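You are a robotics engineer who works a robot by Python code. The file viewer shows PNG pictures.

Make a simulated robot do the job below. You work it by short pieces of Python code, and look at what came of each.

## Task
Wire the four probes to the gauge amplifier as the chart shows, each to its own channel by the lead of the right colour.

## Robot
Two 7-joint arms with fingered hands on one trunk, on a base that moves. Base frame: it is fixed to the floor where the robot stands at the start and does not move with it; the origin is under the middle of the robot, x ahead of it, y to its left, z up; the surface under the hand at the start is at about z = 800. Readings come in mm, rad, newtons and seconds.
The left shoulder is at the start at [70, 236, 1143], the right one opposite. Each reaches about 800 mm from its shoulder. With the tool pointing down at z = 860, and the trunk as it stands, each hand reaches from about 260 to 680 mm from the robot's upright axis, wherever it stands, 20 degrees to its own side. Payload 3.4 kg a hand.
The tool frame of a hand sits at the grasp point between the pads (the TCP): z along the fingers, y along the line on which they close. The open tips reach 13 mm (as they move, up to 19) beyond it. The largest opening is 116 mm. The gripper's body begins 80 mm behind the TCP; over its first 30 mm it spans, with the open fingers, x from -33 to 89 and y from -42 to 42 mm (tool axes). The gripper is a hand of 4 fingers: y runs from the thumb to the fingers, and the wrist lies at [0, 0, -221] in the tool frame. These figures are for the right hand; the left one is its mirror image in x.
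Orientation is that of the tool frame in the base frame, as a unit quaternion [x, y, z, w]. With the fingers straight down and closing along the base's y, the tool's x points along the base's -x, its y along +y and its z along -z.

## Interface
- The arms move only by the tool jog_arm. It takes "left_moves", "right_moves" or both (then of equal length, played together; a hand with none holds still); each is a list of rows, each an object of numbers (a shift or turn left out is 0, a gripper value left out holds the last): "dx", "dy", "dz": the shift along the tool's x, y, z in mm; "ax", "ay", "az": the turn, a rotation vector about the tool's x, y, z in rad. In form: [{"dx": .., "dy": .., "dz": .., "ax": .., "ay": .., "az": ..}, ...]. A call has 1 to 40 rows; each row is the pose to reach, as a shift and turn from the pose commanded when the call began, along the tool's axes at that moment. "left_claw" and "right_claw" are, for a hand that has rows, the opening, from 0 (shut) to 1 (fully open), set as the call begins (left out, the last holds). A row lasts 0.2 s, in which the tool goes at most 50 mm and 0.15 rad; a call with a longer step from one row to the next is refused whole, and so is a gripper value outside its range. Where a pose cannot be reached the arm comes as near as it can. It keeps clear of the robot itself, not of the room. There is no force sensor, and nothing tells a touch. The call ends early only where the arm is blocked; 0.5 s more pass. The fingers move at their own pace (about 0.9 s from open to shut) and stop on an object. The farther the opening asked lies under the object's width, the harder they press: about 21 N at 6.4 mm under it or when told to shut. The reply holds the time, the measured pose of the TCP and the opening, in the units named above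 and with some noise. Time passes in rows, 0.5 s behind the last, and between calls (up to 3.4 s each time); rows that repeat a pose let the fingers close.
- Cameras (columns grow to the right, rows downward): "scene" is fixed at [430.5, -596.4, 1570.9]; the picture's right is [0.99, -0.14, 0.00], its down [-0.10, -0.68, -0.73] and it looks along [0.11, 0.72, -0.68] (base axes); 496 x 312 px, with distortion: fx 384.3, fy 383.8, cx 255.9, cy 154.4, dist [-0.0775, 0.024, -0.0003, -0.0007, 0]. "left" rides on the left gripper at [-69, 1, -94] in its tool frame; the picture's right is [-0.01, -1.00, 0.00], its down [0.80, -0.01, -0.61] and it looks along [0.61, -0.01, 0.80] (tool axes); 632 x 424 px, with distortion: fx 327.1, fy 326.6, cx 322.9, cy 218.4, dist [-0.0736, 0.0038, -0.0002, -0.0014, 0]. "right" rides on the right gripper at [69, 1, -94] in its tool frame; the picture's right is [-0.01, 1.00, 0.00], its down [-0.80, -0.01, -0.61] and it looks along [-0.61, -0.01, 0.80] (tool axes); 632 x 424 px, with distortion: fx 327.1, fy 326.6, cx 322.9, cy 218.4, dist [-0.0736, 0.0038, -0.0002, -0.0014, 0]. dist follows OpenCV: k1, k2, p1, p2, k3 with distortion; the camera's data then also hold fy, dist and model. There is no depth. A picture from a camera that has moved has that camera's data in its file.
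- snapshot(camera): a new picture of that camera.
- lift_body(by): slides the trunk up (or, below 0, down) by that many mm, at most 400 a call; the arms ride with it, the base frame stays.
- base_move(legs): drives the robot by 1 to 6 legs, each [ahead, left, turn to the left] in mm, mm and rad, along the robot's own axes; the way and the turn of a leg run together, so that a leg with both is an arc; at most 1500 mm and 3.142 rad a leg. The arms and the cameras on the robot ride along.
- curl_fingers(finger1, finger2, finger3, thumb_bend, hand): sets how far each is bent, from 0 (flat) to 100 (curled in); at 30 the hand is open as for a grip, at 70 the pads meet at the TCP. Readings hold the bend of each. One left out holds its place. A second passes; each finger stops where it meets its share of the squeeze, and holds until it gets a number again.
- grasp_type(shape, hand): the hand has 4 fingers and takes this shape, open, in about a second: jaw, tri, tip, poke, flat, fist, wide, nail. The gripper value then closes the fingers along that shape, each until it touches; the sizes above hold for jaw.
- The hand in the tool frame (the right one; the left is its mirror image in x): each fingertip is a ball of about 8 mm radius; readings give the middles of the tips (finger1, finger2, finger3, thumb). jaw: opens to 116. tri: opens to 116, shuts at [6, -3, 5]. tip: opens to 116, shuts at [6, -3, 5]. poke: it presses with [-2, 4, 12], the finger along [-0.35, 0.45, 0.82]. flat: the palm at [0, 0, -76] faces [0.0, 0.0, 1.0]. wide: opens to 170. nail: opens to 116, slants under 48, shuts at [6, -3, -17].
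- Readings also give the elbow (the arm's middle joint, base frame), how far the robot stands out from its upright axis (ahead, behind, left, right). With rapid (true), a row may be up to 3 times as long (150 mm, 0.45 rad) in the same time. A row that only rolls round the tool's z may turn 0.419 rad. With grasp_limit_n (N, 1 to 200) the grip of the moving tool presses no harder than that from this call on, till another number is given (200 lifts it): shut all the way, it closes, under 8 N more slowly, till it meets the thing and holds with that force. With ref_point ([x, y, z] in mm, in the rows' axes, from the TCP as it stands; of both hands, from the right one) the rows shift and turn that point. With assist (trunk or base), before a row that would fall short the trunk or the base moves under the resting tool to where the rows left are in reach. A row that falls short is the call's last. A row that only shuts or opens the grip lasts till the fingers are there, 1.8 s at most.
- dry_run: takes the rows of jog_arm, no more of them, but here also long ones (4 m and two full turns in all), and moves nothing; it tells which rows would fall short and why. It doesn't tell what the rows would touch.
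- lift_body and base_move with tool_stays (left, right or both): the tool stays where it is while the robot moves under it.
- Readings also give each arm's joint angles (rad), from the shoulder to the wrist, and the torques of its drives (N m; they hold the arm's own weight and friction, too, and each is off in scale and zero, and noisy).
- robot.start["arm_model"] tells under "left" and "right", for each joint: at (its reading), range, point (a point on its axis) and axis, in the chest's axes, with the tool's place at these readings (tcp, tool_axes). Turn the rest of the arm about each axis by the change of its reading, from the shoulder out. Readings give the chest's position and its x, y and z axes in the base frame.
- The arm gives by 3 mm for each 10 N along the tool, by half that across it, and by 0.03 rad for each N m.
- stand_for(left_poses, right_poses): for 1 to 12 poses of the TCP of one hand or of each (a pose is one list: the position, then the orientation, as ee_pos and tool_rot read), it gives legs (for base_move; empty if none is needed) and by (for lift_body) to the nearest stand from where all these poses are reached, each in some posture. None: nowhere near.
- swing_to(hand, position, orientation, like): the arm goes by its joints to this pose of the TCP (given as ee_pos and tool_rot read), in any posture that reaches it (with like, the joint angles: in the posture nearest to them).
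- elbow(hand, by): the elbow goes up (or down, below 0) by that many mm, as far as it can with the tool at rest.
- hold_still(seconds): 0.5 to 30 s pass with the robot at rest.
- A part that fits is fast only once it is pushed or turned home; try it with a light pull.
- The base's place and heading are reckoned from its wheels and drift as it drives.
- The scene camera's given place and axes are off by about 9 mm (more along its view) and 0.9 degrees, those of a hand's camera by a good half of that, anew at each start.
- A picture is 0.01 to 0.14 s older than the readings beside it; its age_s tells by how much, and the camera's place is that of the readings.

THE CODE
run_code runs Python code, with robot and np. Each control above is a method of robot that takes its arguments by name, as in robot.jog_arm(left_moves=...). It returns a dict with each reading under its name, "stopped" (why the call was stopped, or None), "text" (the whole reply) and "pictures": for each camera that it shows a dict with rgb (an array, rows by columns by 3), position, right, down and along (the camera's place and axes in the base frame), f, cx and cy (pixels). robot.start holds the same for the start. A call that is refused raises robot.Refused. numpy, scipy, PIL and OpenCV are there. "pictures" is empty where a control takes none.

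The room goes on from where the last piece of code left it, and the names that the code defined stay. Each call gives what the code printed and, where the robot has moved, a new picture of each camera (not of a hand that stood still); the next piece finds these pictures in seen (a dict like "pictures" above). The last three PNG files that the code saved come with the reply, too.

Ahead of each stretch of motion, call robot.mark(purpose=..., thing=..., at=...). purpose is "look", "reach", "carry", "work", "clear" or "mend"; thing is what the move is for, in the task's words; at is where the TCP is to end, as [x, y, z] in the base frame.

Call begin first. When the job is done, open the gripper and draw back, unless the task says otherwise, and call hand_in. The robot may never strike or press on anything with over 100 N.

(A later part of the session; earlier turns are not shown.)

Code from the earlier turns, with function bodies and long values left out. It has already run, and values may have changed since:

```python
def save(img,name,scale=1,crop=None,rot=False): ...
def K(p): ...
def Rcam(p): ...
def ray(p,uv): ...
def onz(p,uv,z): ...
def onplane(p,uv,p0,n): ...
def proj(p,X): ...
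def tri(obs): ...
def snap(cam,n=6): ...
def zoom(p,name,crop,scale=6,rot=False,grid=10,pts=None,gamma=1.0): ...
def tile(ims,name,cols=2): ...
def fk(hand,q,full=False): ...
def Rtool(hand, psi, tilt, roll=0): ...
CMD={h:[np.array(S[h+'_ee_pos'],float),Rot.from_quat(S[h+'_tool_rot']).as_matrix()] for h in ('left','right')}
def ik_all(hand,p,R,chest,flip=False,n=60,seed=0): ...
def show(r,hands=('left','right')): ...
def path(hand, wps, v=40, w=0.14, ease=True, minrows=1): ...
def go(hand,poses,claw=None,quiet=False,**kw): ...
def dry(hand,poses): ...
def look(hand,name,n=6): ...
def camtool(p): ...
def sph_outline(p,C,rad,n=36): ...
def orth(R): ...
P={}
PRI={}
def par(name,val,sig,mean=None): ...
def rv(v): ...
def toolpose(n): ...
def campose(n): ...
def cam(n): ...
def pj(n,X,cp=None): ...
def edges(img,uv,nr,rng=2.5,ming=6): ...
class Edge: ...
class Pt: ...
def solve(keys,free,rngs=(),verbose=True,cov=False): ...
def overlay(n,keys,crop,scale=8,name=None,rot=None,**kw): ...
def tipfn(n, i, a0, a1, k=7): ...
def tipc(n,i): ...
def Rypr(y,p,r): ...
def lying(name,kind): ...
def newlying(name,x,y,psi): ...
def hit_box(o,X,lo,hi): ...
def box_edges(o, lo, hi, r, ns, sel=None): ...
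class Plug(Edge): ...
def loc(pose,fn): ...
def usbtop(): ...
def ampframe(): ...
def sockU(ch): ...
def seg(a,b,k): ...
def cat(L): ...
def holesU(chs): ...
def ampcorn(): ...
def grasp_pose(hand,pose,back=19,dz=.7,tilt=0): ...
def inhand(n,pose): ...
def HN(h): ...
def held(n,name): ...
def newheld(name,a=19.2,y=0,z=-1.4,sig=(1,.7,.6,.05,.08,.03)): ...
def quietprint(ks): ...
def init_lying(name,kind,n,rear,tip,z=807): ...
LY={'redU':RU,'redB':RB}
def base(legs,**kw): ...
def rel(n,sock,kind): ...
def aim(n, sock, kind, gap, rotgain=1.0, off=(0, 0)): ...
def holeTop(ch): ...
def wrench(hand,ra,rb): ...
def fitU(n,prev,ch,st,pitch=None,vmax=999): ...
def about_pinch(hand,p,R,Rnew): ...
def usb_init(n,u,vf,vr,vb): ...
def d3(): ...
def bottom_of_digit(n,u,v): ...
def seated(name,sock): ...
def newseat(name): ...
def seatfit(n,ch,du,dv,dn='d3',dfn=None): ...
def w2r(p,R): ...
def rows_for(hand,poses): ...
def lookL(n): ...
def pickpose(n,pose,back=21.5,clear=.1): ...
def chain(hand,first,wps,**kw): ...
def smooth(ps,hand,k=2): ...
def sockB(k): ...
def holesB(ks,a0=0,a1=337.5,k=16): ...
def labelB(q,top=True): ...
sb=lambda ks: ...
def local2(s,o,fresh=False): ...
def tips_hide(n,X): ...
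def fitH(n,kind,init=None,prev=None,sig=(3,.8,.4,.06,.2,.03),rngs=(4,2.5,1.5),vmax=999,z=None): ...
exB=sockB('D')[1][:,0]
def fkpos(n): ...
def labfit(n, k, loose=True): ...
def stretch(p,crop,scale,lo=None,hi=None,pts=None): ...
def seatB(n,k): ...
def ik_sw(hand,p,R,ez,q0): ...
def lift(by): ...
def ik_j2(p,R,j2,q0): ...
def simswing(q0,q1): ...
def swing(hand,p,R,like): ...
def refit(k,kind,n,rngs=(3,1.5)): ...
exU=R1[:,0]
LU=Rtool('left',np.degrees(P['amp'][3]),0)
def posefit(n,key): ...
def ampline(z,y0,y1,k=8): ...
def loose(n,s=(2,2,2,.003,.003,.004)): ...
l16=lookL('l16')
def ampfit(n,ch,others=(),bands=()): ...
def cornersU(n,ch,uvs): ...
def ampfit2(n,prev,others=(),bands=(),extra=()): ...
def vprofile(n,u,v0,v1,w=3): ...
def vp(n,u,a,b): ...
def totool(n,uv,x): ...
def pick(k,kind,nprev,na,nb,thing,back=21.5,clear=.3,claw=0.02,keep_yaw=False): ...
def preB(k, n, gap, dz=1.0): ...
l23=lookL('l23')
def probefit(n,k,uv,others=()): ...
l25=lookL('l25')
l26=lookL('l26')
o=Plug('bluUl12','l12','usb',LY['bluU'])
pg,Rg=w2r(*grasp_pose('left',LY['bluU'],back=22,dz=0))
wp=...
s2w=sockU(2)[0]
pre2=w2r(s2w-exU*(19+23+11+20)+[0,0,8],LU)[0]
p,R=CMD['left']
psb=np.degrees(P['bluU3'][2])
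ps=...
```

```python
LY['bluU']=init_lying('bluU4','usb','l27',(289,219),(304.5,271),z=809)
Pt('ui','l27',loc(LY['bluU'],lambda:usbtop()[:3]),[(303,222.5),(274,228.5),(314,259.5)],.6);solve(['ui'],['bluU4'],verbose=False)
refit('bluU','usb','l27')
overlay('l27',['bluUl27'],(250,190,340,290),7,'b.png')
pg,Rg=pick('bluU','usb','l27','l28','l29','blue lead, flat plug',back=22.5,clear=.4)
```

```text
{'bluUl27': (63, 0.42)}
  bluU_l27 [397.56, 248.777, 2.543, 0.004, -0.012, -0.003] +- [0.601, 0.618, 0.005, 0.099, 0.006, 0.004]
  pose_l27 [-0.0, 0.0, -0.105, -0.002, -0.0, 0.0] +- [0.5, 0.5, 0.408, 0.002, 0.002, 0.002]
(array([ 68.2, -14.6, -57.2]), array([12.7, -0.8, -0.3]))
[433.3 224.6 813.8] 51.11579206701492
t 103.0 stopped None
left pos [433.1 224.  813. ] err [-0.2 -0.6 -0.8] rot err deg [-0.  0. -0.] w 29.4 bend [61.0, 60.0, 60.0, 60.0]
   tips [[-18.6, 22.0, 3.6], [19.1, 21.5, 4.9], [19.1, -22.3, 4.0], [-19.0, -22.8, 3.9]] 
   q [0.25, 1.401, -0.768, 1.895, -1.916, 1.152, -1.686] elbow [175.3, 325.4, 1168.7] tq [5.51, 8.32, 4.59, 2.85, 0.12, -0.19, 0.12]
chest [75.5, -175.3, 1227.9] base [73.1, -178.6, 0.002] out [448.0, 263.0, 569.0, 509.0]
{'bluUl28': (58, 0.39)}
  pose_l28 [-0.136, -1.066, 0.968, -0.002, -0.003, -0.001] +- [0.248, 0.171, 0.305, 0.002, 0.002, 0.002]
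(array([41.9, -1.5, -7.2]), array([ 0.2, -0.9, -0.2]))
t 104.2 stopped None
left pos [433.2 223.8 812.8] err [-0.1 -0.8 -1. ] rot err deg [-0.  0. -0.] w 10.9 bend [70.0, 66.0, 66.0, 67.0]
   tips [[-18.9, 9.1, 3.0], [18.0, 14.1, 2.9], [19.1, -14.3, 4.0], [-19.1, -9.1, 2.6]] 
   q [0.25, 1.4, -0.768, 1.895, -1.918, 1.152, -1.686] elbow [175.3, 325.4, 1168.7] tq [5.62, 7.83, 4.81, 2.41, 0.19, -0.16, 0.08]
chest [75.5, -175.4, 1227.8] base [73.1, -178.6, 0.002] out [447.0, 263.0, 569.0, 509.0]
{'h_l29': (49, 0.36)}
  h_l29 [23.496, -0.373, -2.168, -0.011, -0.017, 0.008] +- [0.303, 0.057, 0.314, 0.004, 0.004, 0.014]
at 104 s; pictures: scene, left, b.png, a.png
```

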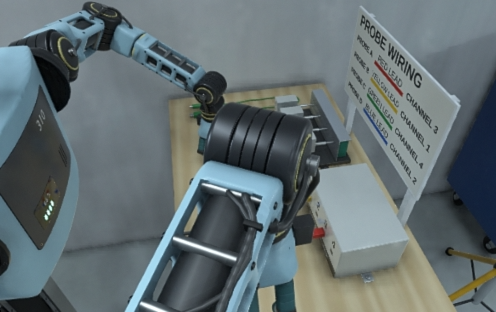

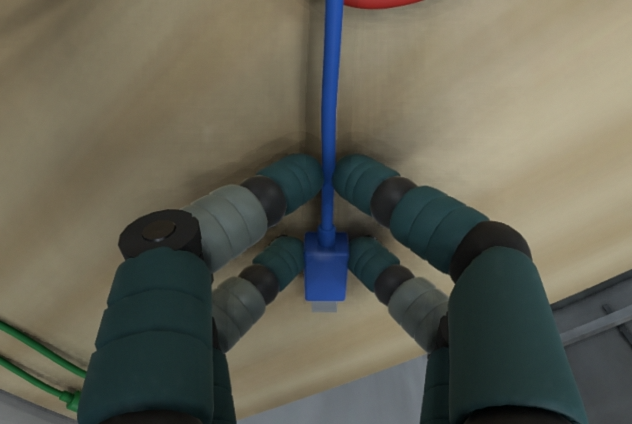

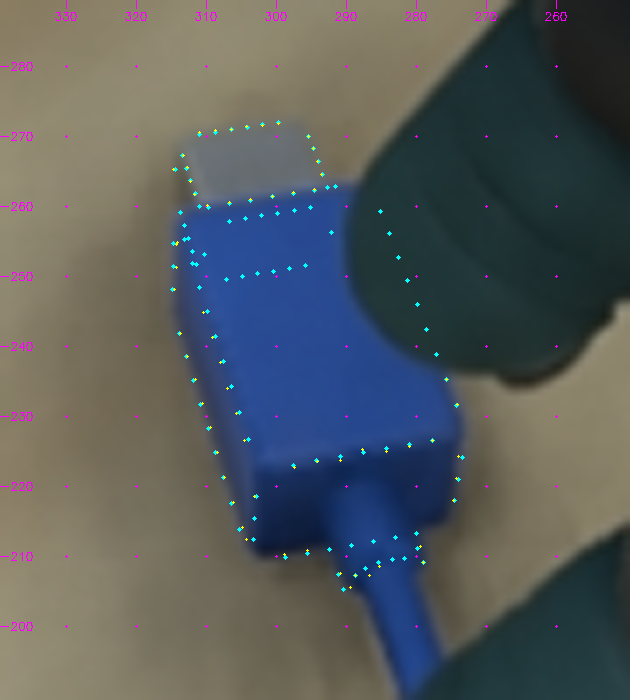

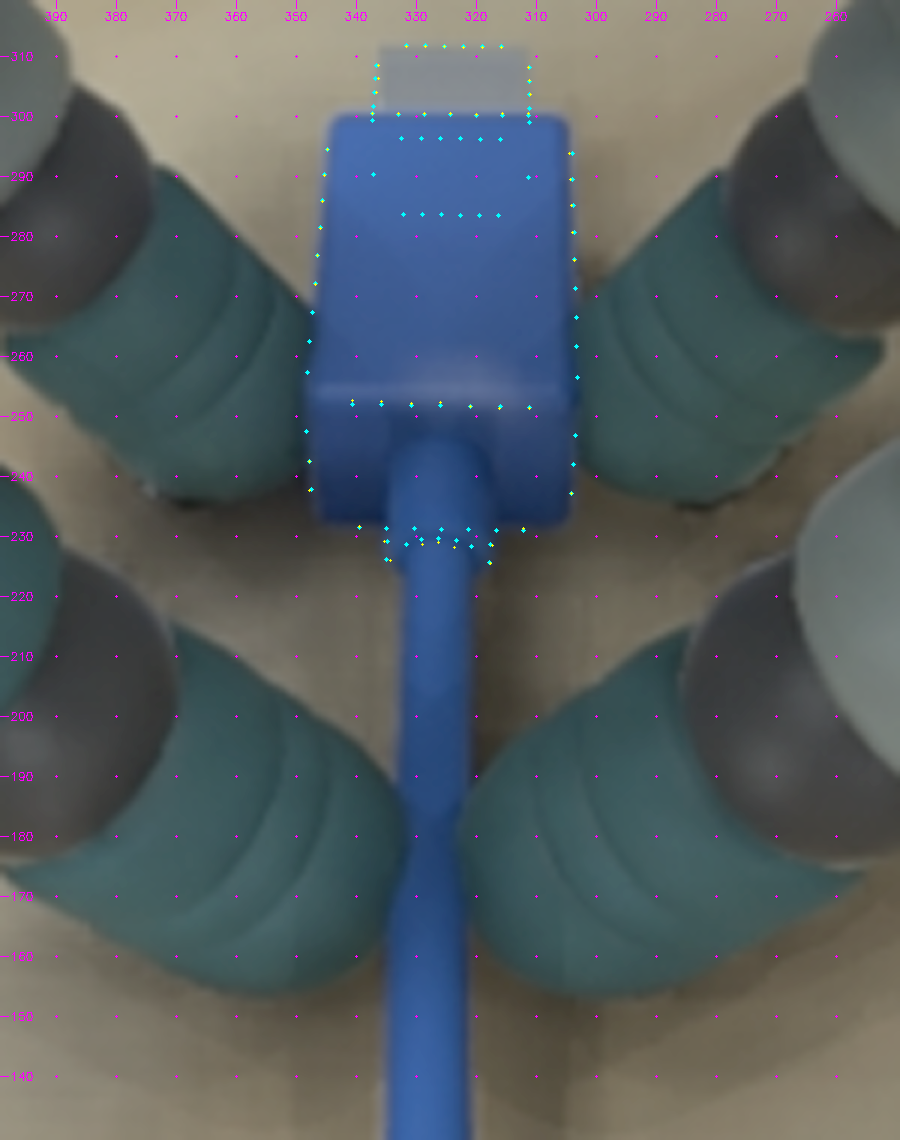

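```python
def preU(ch,n,gap,dz=1.0):
    v=P['h_'+n];s,Rs=sockU(ch);Rw=Rtool('left',np.degrees(P['amp'][3]),0);Rh=Rw@HN('left')
    tip=Rh@(np.array([19+v[0]+11.2,v[1],-5.+v[2]]));return w2r(s-Rs[:,0]*gap+[0,0,dz]-tip,Rw)
p,R=preU(2,'l29',18,3);print(p)
robot.mark(purpose='carry',thing='blue lead, flat plug to channel 2',at=(p+exU*29).tolist())
wp=[([445,200,878],Rtool('left',165,0)),([465,145,915],Rtool('left',220,0)),([495,60,922],Rtool('left',285,0)),([535,-30,905],Rtool('left',340,0)),(p+[-16,0,8],Rtool('left',361,0)),(p,R)]
ps=smooth(chain('left',[(pg+[0,0,5],Rg),(pg+[0,0,16],Rg)],wp,v=28,w=.145),'left');print(len(ps))
r=go('left',ps)
l30=lookL('l30');fitH('l30','usb',prev='l29')
Edge('hole_l30','l30',holesU([2]))
overlay('l30',['h_l30','hole_l30'],(200,130,460,410),4,'a.png',gamma=.7)
```

```text
[582.4 -61.  866.6]
31
t 111.0 stopped None
left pos [581.7 -61.9 866.3] err [-0.7 -0.9 -0.3] rot err deg [ 0.   0.1 -0.1] w 10.5 bend [71.0, 66.0, 66.0, 67.0]
   tips [[-18.2, 8.1, 2.8], [18.0, 14.1, 2.9], [19.0, -14.4, 3.6], [-18.2, -9.7, 3.1]] 
   q [0.815, 0.346, -0.904, 1.419, -2.332, 1.738, 2.393] elbow [346.6, 130.4, 1058.9] tq [13.18, 0.1, 4.08, 5.35, 0.11, -0.19, 0.06]
chest [75.3, -177.0, 1227.4] base [73.1, -178.6, 0.002] out [562.0, 263.0, 384.0, 511.0]
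{'h_l30': (46, 0.45)}
  h_l30 [24.035, -0.36, -2.274, -0.004, -0.015, 0.012] +- [0.304, 0.058, 0.323, 0.004, 0.005, 0.015]
at 111 s; pictures: scene, left, a.png
```

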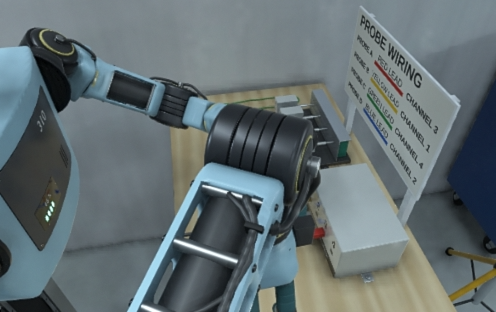

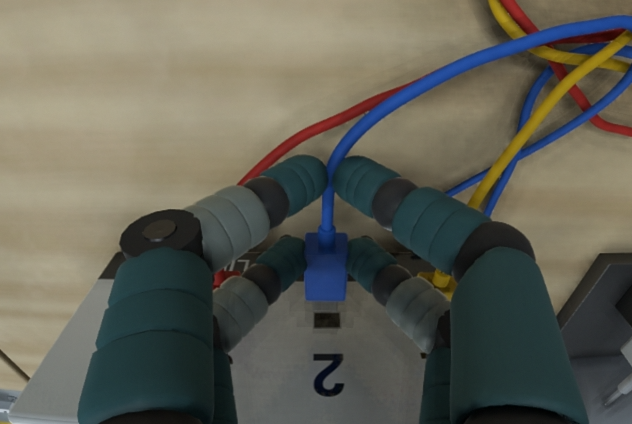

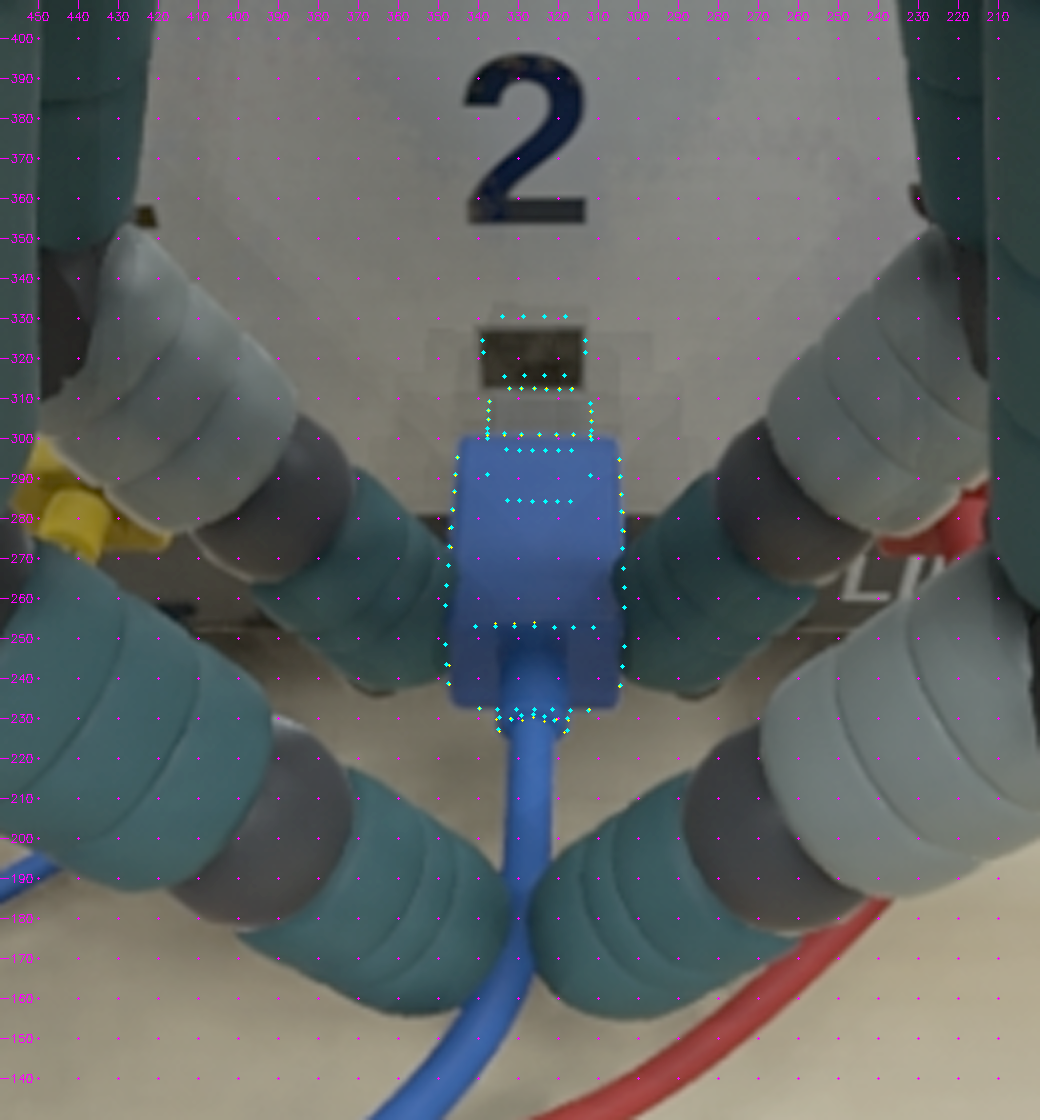

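```python
fitH('l30','usb',prev='l29',rngs=(2,1.5),vmax=308)
def ampfit3(n,ch,uv,others=(),bands=()):
    loose(n,(2,2,.6,.002,.002,.003));PRI['pose_'+n][0][2]=.9
    cornersU(n,ch,uv);solve(['hole_'+n],['pose_'+n],verbose=False)
    Edge('hole_'+n,n,holeTop(ch));ks=['hole_'+n]
    if others: Edge('holes_'+n,n,holesU(others));ks.append('holes_'+n)
    for i,(a,b) in enumerate(bands): Edge('band%d_'%i+n,n,ampline('band',a,b,3));ks.append('band%d_'%i+n)
    solve(ks,['pose_'+n],(1.3,),verbose=2);rel(n,sockU(ch),'usb');return ks
ks=ampfit3('l30',2,[(340.2,327.4),(313.6,327.4)],bands=[(-111,-104)])
print('cmd-based z',CMD['left'][0][2],toolpose('l30')[0],'yellow at l16: cmd',l16['cmd'][0][2],toolpose('l16')[0])
tile([overlay('l30',ks+['h_l30'],(290,215,360,345),7,gamma=.6),overlay('l30',ks,(60,240,140,340),7,gamma=.7)],'a.png')
```

```text
{'h_l30': (39, 0.48)}
  h_l30 [23.953, -0.352, -2.146, -0.005, -0.006, 0.009] +- [0.314, 0.056, 0.325, 0.004, 0.006, 0.015]
{'hole_l30': (10, 0.18), 'band0_l30': (3, 0.02)}
  pose_l30 [1.205, -0.21, 0.991, -0.0, -0.0, 0.0] +- [0.751, 0.235, 0.507, 0.002, 0.002, 0.002]
tip in socket axes [-17.07, -1.3, 3.93] shoulder [-28.28, -1.23, 3.87] yaw,pitch,roll [-0.3 -0.3  0.6]
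cmd-based z 866.5561490565461 [580.8 -61.3 867.8] yellow at l16: cmd 863.1526848018821 [590.4  -7.7 864.5]
at 111 s; pictures: a.png
```

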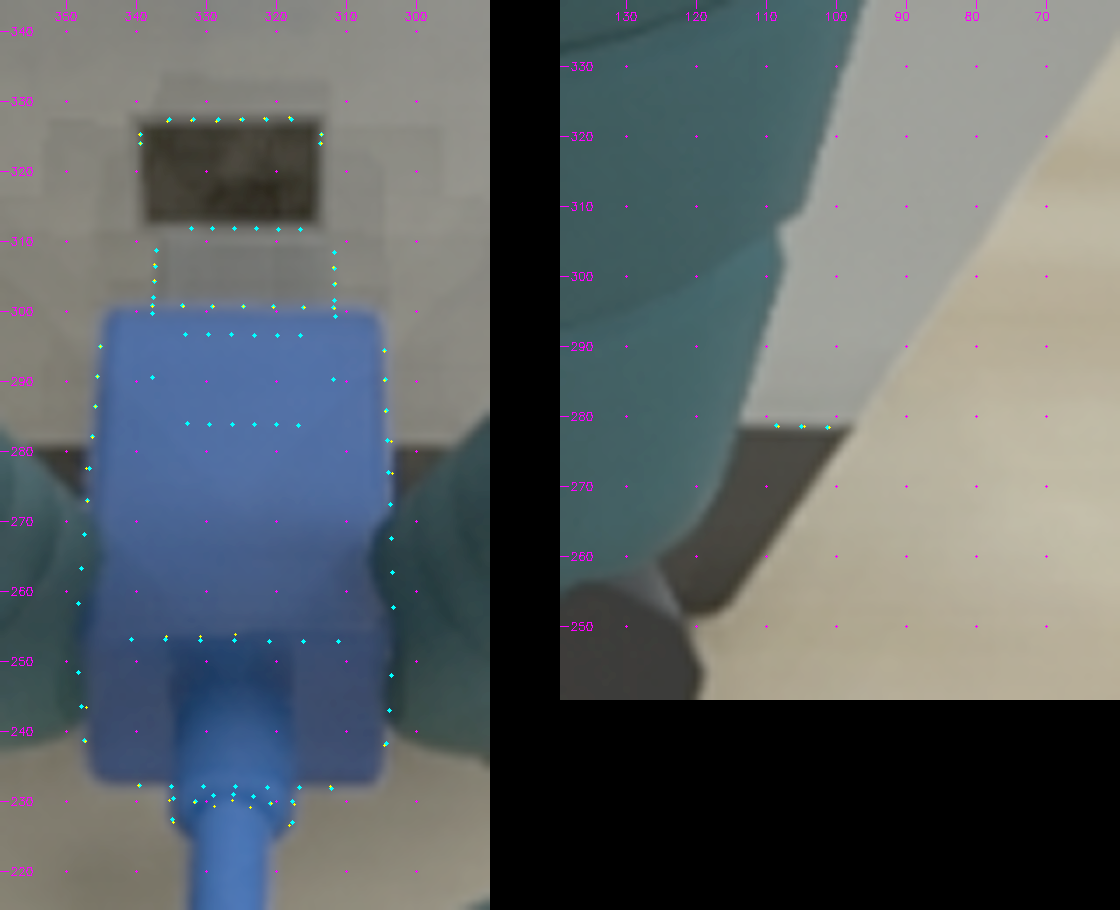

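```python
robot.mark(purpose='work',thing='blue lead, flat plug into channel 2',at=aim('l30',sockU(2),'usb',-11)[0].tolist())
r=go('left',[aim('l30',sockU(2),'usb',g,rotgain=.5,off=(y,z)) for g,y,z in ((13,-.3,2.3),(8,.3,1),(4,.3,.8),(1.5,.3,.8),(-.5,.3,.8),(-2.5,.3,.8),(-4.5,.2,.8),(-6,.2,.8))])
l31=lookL('l31');print('force',wrench('left',l30['r'],l31['r']));fitH('l31','usb',prev='l30',rngs=(3,2,1.5),vmax=303)
print(vp('l31',325,290,345))
overlay('l31',['h_l31'],(280,215,370,345),8,'a.png',gamma=.6)
```

```text
t 113.0 stopped None
left pos [604.4 -59.  864.3] err [-0.9 -0.7  0.7] rot err deg [-0.1  0.1  0.1] w 10.5 bend [71.0, 66.0, 66.0, 67.0]
   tips [[-18.2, 8.1, 2.8], [18.0, 14.1, 2.9], [19.0, -14.4, 3.6], [-18.2, -9.7, 3.1]] 
   q [0.866, 0.302, -0.904, 1.281, -2.325, 1.7, 2.33] elbow [357.2, 120.9, 1069.1] tq [15.61, -0.38, 4.64, 5.28, -0.44, -0.86, 0.11]
chest [73.2, -176.2, 1226.5] base [73.1, -178.6, 0.002] out [585.0, 263.0, 373.0, 511.0]
force [ 3.9 -0.1  1.2]
{'h_l31': (33, 0.4)}
  h_l31 [23.211, -0.468, -2.232, 0.0, -0.003, 0.007] +- [0.316, 0.058, 0.332, 0.005, 0.007, 0.016]
[(299.3, 29), (303.4, 20), (314.8, 10), (331.6, 32), (338.2, 40)]
at 113 s; pictures: scene, left, a.png
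```

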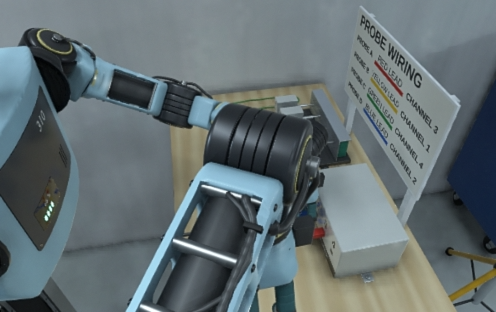

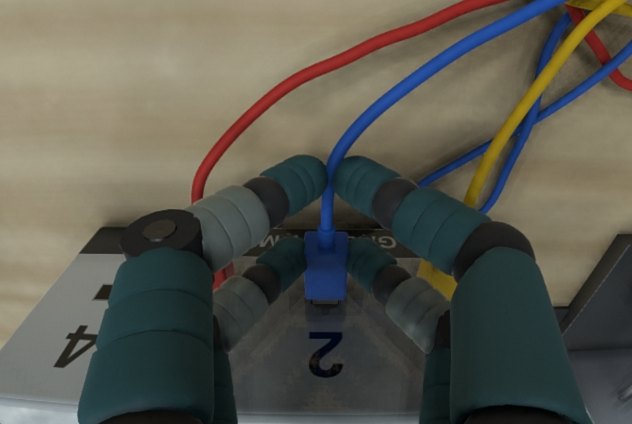

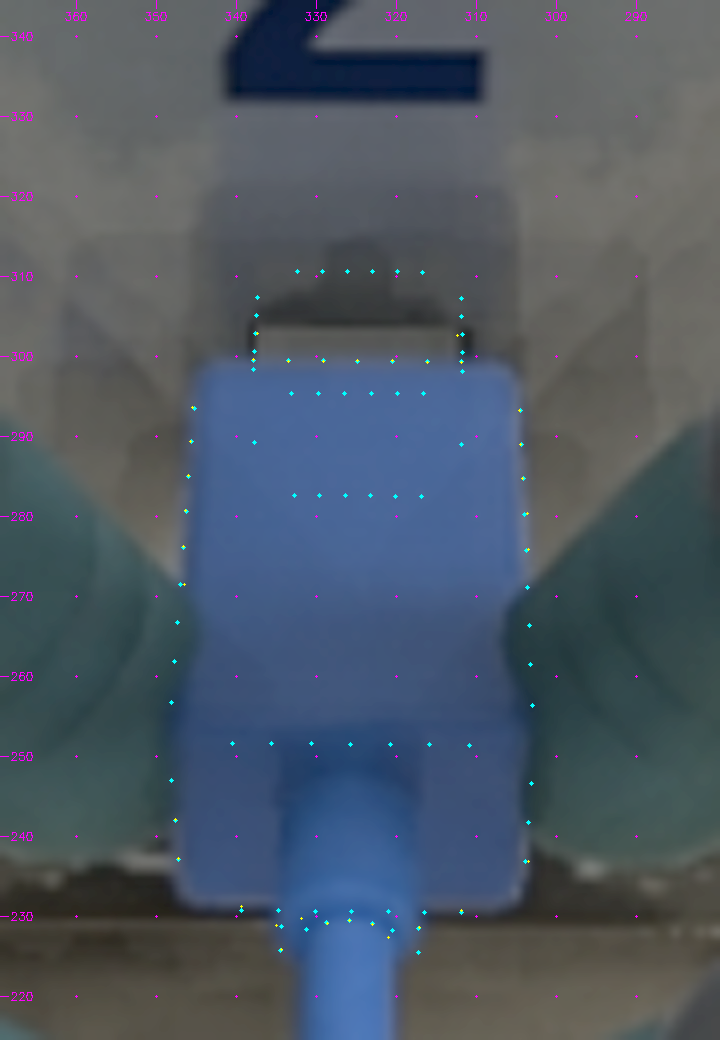

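```python
p,R=CMD['left']
r=go('left',[(p+exU*d,R) for d in (2,4.5,7,9.5,11.5,12.5)])
l32=lookL('l32');F=wrench('left',l30['r'],l32['r']);print('force',F);print(vp('l32',325,280,345))
def front_and_mark(n,u,a=285,b=308,c=312,d=330):
    e=vp(n,u,a,d+8);f=max([x for x in e if x[0]<b],key=lambda x:x[1])[0];m=[x for x in e if c<x[0] and x[1]>18][0][0];return f,m,m-f
fm=front_and_mark('l32',325);print(fm)
if fm[2]<24.8 and F[0]>14:
    p,R=CMD['left'];robot.mark(purpose='work',thing='light pull on the blue flat plug',at=(p-exU*11).tolist())
    r=go('left',[(p-exU*d,R) for d in (4,7.5,9.5,11)])
    l33=lookL('l33');print('force',wrench('left',l30['r'],l33['r']),front_and_mark('l33',325))
    zoom(l33,'a.png',(280,205,370,345),8,rot=True,gamma=.6)
else: zoom(l32,'a.png',(280,205,370,345),8,rot=True,gamma=.6)
r16=look('right','r16');r16['st']='st2';zoom(r16,'b.png',(400,0,632,240),4,rot=True,grid=20)
```

```text
t 114.5 stopped None
left pos [611.8 -59.3 862.1] err [-6.  -1.8 -1.5] rot err deg [-0.   0.6  0.1] w 10.4 bend [71.0, 66.0, 66.0, 67.0]
   tips [[-18.2, 8.1, 2.8], [18.0, 14.1, 2.9], [19.0, -14.4, 3.6], [-18.2, -9.7, 3.1]] 
   q [0.894, 0.272, -0.908, 1.199, -2.323, 1.684, 2.297] elbow [362.7, 113.2, 1072.9] tq [22.29, 0.95, 7.43, 5.29, -2.47, -3.4, 0.05]
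chest [70.3, -176.9, 1226.5] base [73.0, -178.6, 0.002] out [594.0, 263.0, 365.0, 511.0]
force [18.7  0.3  3.2]
[(288.1, 5), (292.0, 6), (298.9, 15), (323.0, 31), (330.1, 35), (336.5, 11), (338.2, 14), (341.7, 8)]
(298.9, 323.0, 24.100000000000023)
t 115.5 stopped None
left pos [610.8 -59.7 862.8] err [ 4.  -1.5 -0.8] rot err deg [-0.1  0.   0.1] w 10.5 bend [71.0, 66.0, 66.0, 67.0]
   tips [[-18.2, 8.1, 2.8], [18.0, 14.1, 2.9], [19.0, -14.4, 3.6], [-18.2, -9.7, 3.1]] 
   q [0.874, 0.297, -0.906, 1.264, -2.327, 1.691, 2.323] elbow [360.5, 116.3, 1068.6] tq [12.55, -0.67, 3.62, 5.77, 0.9, 0.89, 0.15]
chest [76.8, -176.5, 1226.6] base [73.5, -178.6, 0.0] out [589.0, 263.0, 371.0, 511.0]
force [-6.   0.3  2.9] (300.6, 324.9, 24.299999999999955)
at 116 s; pictures: scene, left, a.png, b.png
```

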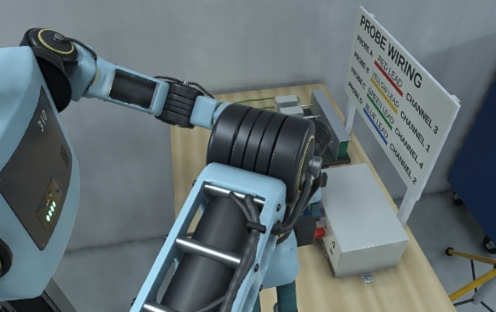

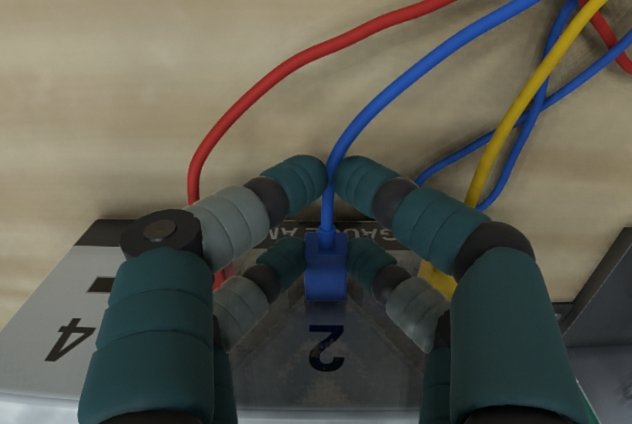

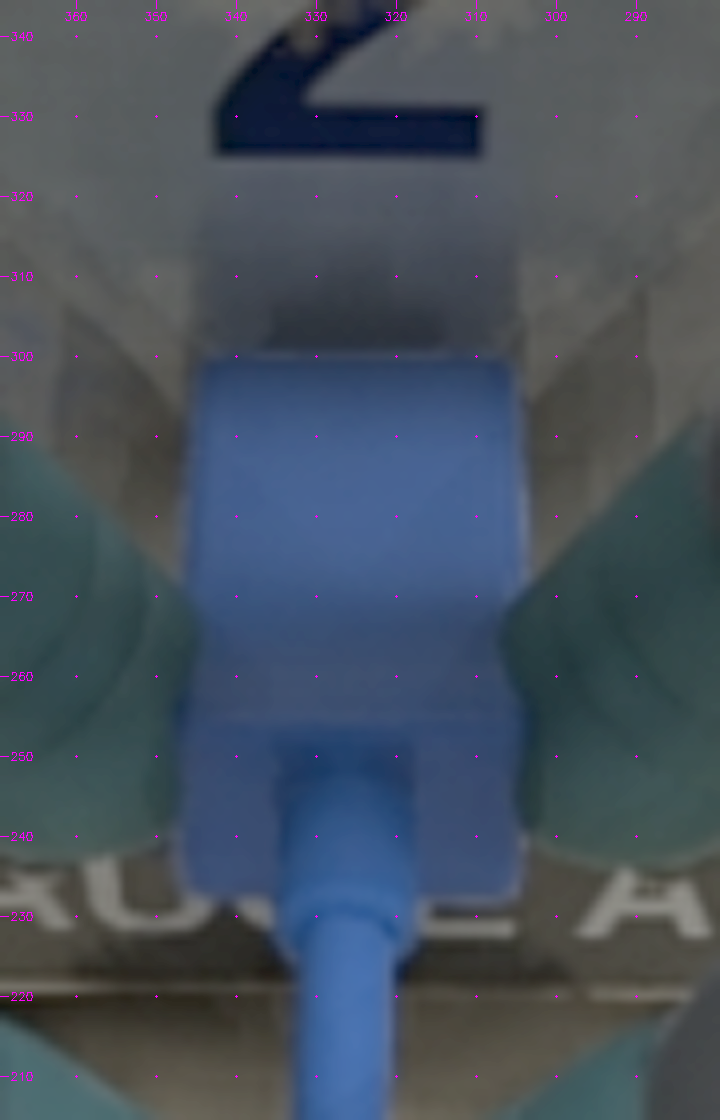

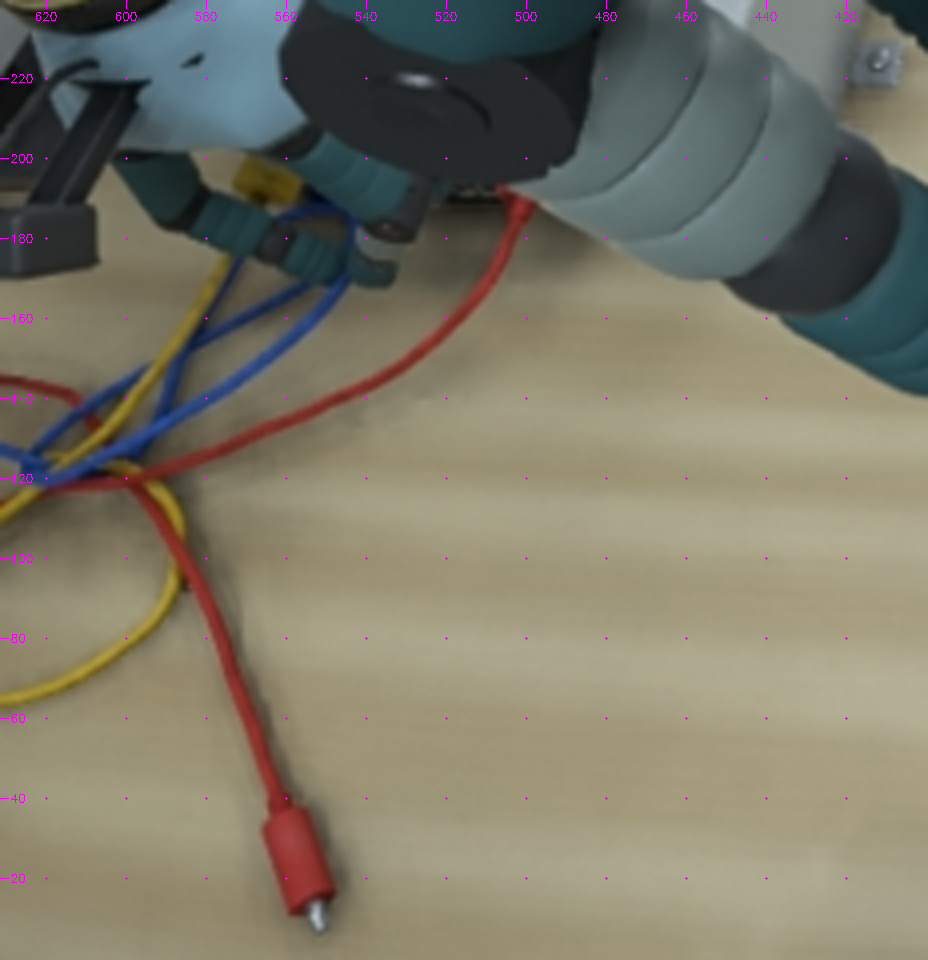

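```python
def poly(n,pts,z=802.5,f=lambda p:p):
    X=np.array([onz(cam(n),f(p),z) for p in pts]);return X,np.linalg.norm(np.diff(X,axis=0),axis=1).sum()
f=lambda p:(631-(p[0]+.5)/2.4+.5,423-(p[1]+.5)/2.4+.5)
X,Lr=poly('r0',[(682,913),(600,895),(500,860),(410,830),(380,808),(345,772),(285,740),(230,720),(185,715),(155,732),(137,770),(145,800),(185,815),(240,830),(310,840),(350,862),(450,890),(520,922),(580,950),(680,998)],f=f);print('red length',Lr)
LY['redB']=init_lying('redB3','bar','r16',(560,36),(551.5,7));o=Plug('redBr16','r16','bar',LY['redB']);solve(['redBr16'],['redB3'],(3,2,1.5))
X,_=poly('r16',[(561,40),(572,68),(585,100),(597,118),(608,135),(615,141),(632,145)]);print(X)
X,_=poly('r16',[(632,65),(600,78),(586,102),(590,118),(602,123),(618,124)]);print('yellow',X)
zoom(snap('scene',10),'a.png',(150,80,350,260),6,grid=0)
```

```text
red length 679.806674694006
{'redBr16': (45, 0.54)}
  redB3 [403.034, -101.392, -2.389, 0.002, 0.005, 0.0] +- [0.162, 0.21, 0.011, 0.1, 0.008, 0.004]
[[431.5 -74.  802.5]
 [462.8 -42.2 802.5]
 [502.2  -0.6 802.5]
 [525.5  33.  802.5]
 [549.2  66.9 802.5]
 [557.3  85.  802.5]
 [560.6 119.7 802.5]]
yellow [[447.2  45.2 802.5]
 [470.2   6.  802.5]
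 [504.8   2.5 802.5]
 [526.8  21.6 802.5]
 [532.   45.6 802.5]
 [530.5  73.4 802.5]]
at 116 s; pictures: a.png
```

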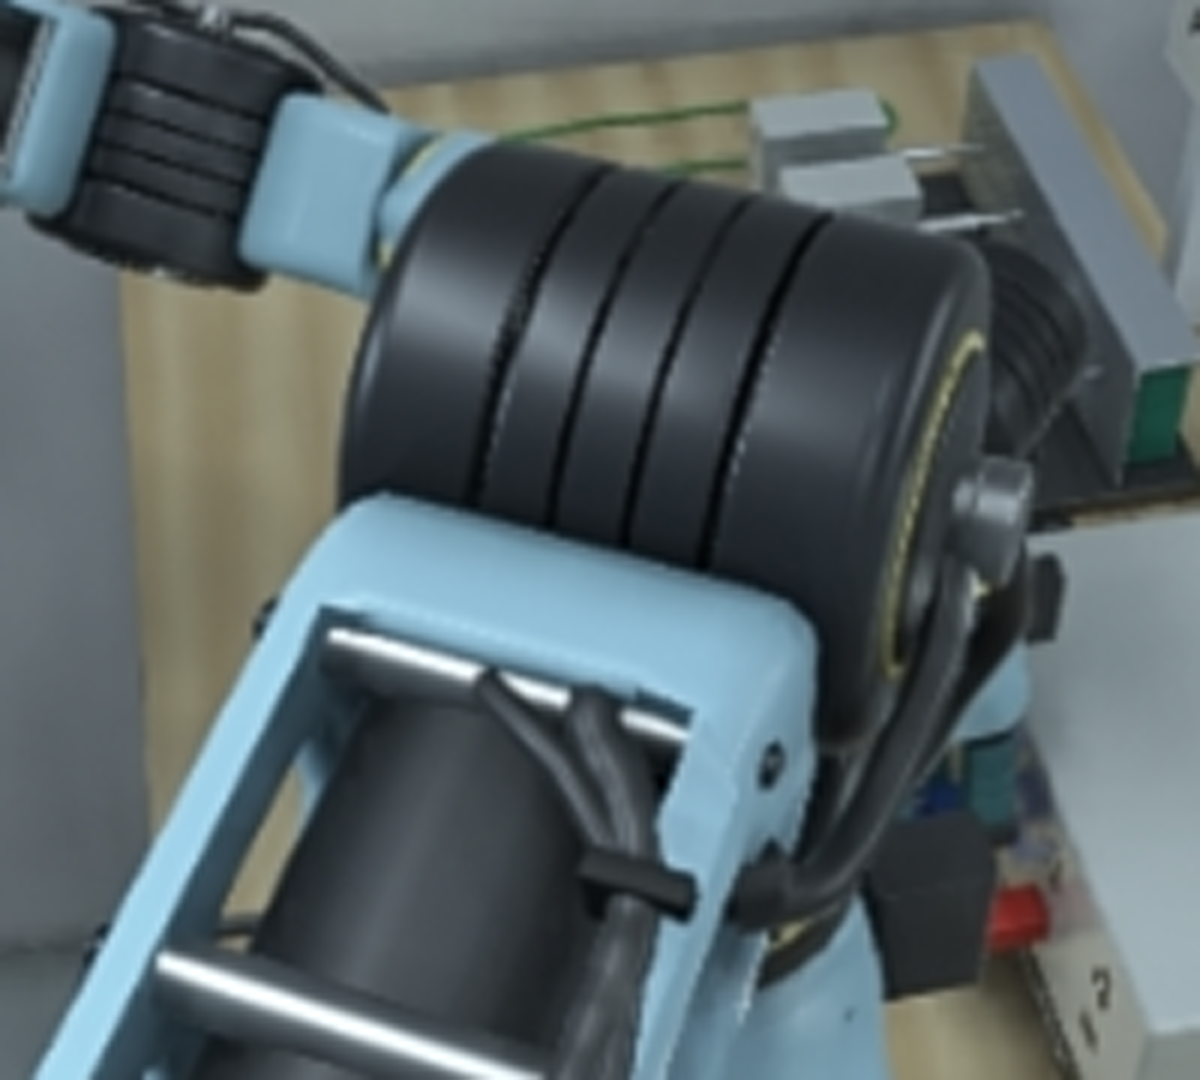

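```python
pg,Rg=w2r(*grasp_pose('left',LY['redB'],back=21.5,dz=0));psr=np.degrees(P['redB3'][2]);print(pg,psr)
p,R=CMD['left'];pA,RA=preB('A','l22',13,2)
wp=[([570,-65,912],Rtool('left',-20,0)),([480,-75,905],Rtool('left',-100,0)),(pg+[6,0,68],Rtool('left',psr+8,0)),(pg+[0,0,46],Rg)]
d=dry('left',[(p+[-5,0,24],R)]+wp+[(pg,Rg),([445,-45,875],Rtool('left',-115,0)),([490,130,900],Rtool('left',-55,0)),(pA,RA),(pA+exB*30,RA)])
if 'every row' in d['text']:
    robot.mark(purpose='clear',thing='blue lead, flat plug',at=(p+[-5,0,26]).tolist())
    r=go('left',[(p+exU*2,R),(p+exU*2,R),(p+[1,0,7],R),(p+[-5,0,24],R)],claw=0.22,quiet=True)
    robot.mark(purpose='reach',thing='red lead, round plug',at=pg.tolist())
    ps=smooth(path('left',wp,v=38,w=.148),'left');print(len(ps))
    r=go('left',ps)
    l34=lookL('l34');Plug('redBl34','l34','bar',LY['redB'])
    overlay('l34',['redBl34'],(200,80,460,290),5,'a.png')
```

```text
[434.6 -74.6 812.6] -136.86261308919975
every row is in reach
left fingertips at the last pose, as now bent (base frame): [[577.0, 344.0, 860.0], [615.0, 341.0, 860.0], [613.0, 369.0, 860.0], [577.0, 362.0, 860.0]]
19
t 121.8 stopped None
left pos [434.6 -74.1 859.7] err [-0.   0.5  1.1] rot err deg [ 0. -0. -0.] w 25.6 bend [61.0, 61.0, 61.0, 62.0]
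   tips [[-18.9, 20.9, 4.4], [19.0, 20.2, 5.2], [19.0, -21.3, 4.3], [-17.4, -20.7, 5.5]] 
   q [0.871, 0.677, -1.326, 2.046, -2.147, 1.618, 0.466] elbow [319.6, 210.4, 1082.6] tq [9.32, 1.27, 4.39, 4.21, 0.01, -0.13, 0.05]
chest [73.8, -176.6, 1226.8] base [73.1, -178.6, 0.002] out [445.0, 263.0, 452.0, 511.0]
at 122 s; pictures: scene, left, a.png
```

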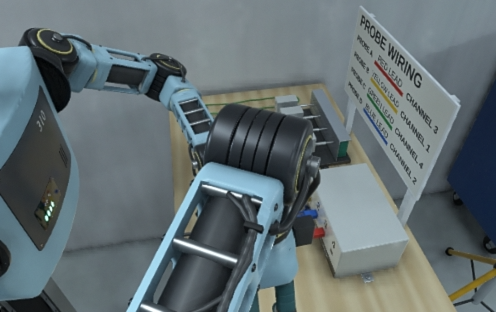

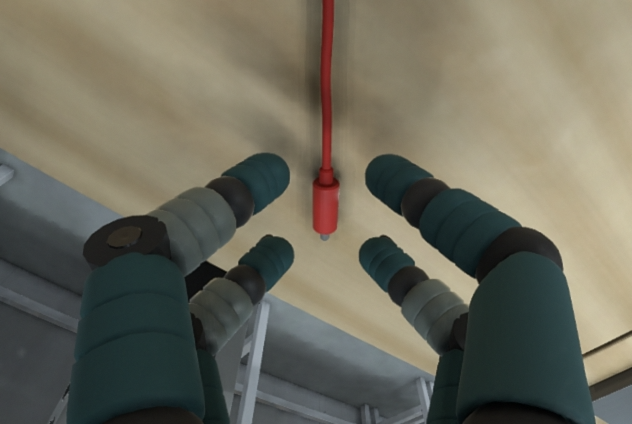

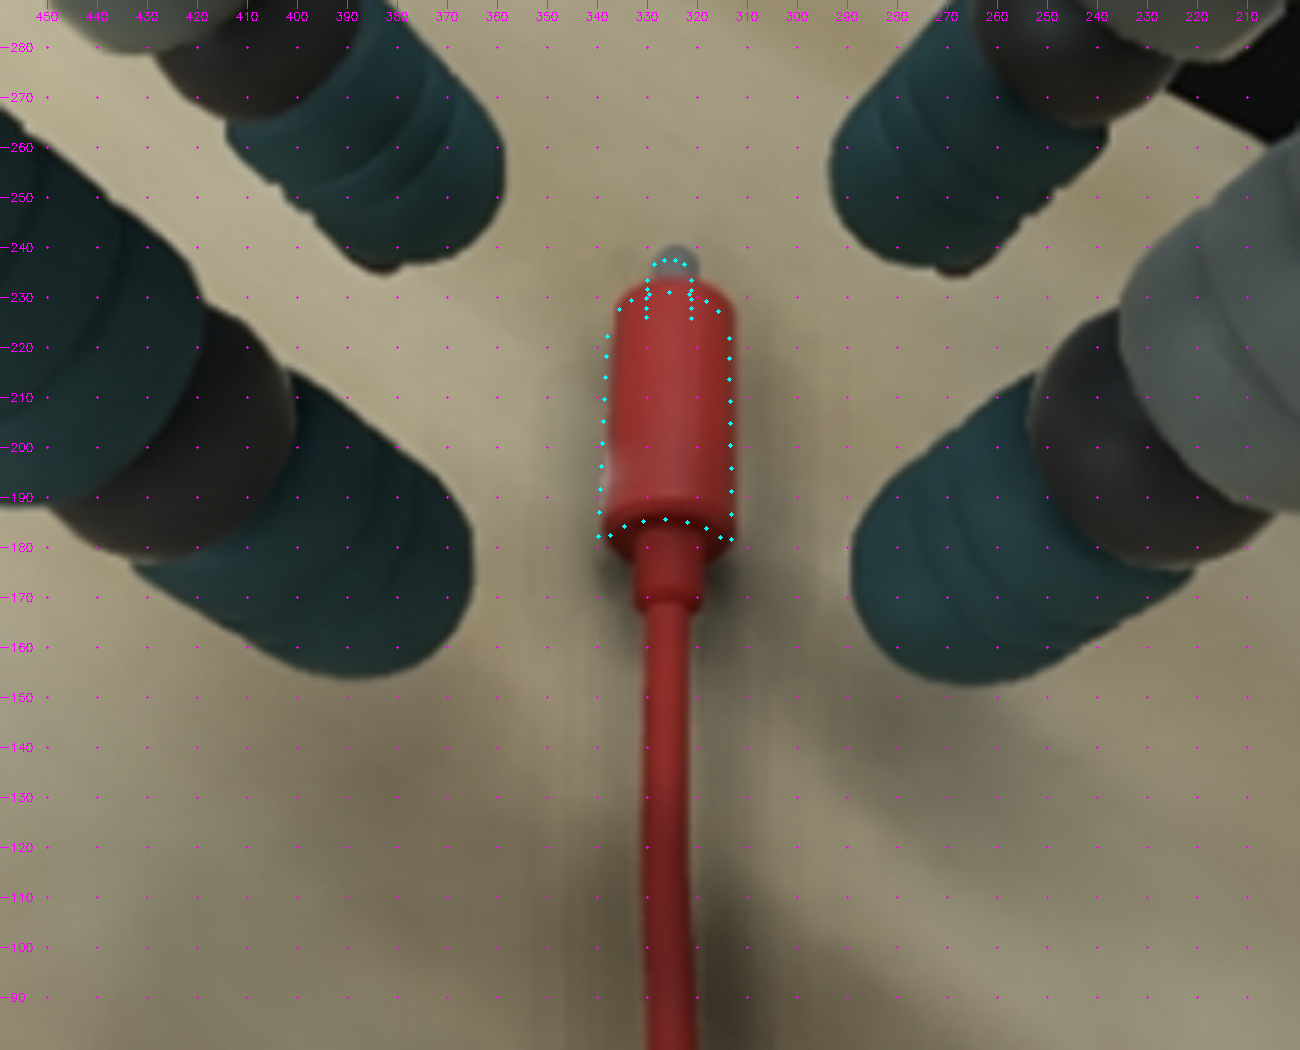

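```python
refit('redB','bar','l34',rngs=(4,2,1.5))
pg,Rg=pick('redB','bar','l34','l35','l36','red lead, round plug',back=21.5,clear=.3)
rr=snap('right');zoom(rr,'b.png',(400,0,632,240),4,rot=True,grid=0)
```

```text
{'redBl34': (57, 0.39)}
  redB_l34 [401.605, -101.745, -2.397, 0.02, -0.023, -0.0] +- [0.566, 0.565, 0.005, 0.099, 0.006, 0.004]
  pose_l34 [0.0, 0.001, -0.503, 0.002, -0.002, -0.0] +- [0.5, 0.5, 0.388, 0.002, 0.002, 0.002]
(array([ 42.3,  -0.3, -52.6]), array([-0.5, -1.5,  0. ]))
[433.5 -75.7 811.9] 46.70740019913205
t 123.2 stopped None
left pos [432.5 -76.3 813.9] err [-1.  -0.6  2. ] rot err deg [ 0.1 -0.2 -0.2] w 26.0 bend [61.0, 61.0, 61.0, 61.0]
   tips [[-18.9, 20.9, 4.4], [19.0, 20.8, 3.9], [19.0, -21.3, 4.3], [-18.0, -19.4, 5.1]] 
   q [0.815, 0.651, -1.384, 1.946, -2.229, 1.515, 0.428] elbow [315.3, 203.1, 1069.3] tq [7.84, 1.14, 2.96, 2.6, 0.0, 0.01, 0.08]
chest [73.0, -176.6, 1227.7] base [73.1, -178.6, 0.002] out [444.0, 263.0, 443.0, 511.0]
{'redBl35': (54, 0.39)}
  pose_l35 [1.946, 0.3, -0.944, 0.001, -0.001, 0.001] +- [0.221, 0.211, 0.339, 0.002, 0.002, 0.002]
(array([40.7, -1.2, -6.3]), array([ 0.1, -1.7, -0.1]))
t 124.2 stopped None
left pos [432.4 -75.8 814.1] err [-1.1 -0.1  2.2] rot err deg [ 0.2 -0.1 -0.2] w 9.2 bend [67.0, 65.0, 66.0, 68.0]
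   tips [[-18.8, 11.2, 3.1], [19.0, 15.3, 5.1], [19.1, -12.8, 4.3], [-18.3, -11.0, 4.7]] 
   q [0.815, 0.651, -1.384, 1.944, -2.225, 1.518, 0.424] elbow [315.3, 203.1, 1069.3] tq [7.93, 0.76, 2.84, 2.7, -0.05, -0.3, 0.1]
chest [72.9, -176.3, 1227.6] base [73.1, -178.6, 0.002] out [444.0, 263.0, 443.0, 511.0]
{'h_l36': (47, 0.4)}
  h_l36 [21.081, -1.145, -1.463, 0.009, -0.022, -0.001] +- [0.297, 0.062, 0.318, 0.003, 0.005, 0.03]
at 124 s; pictures: scene, left, a.png, b.png
```

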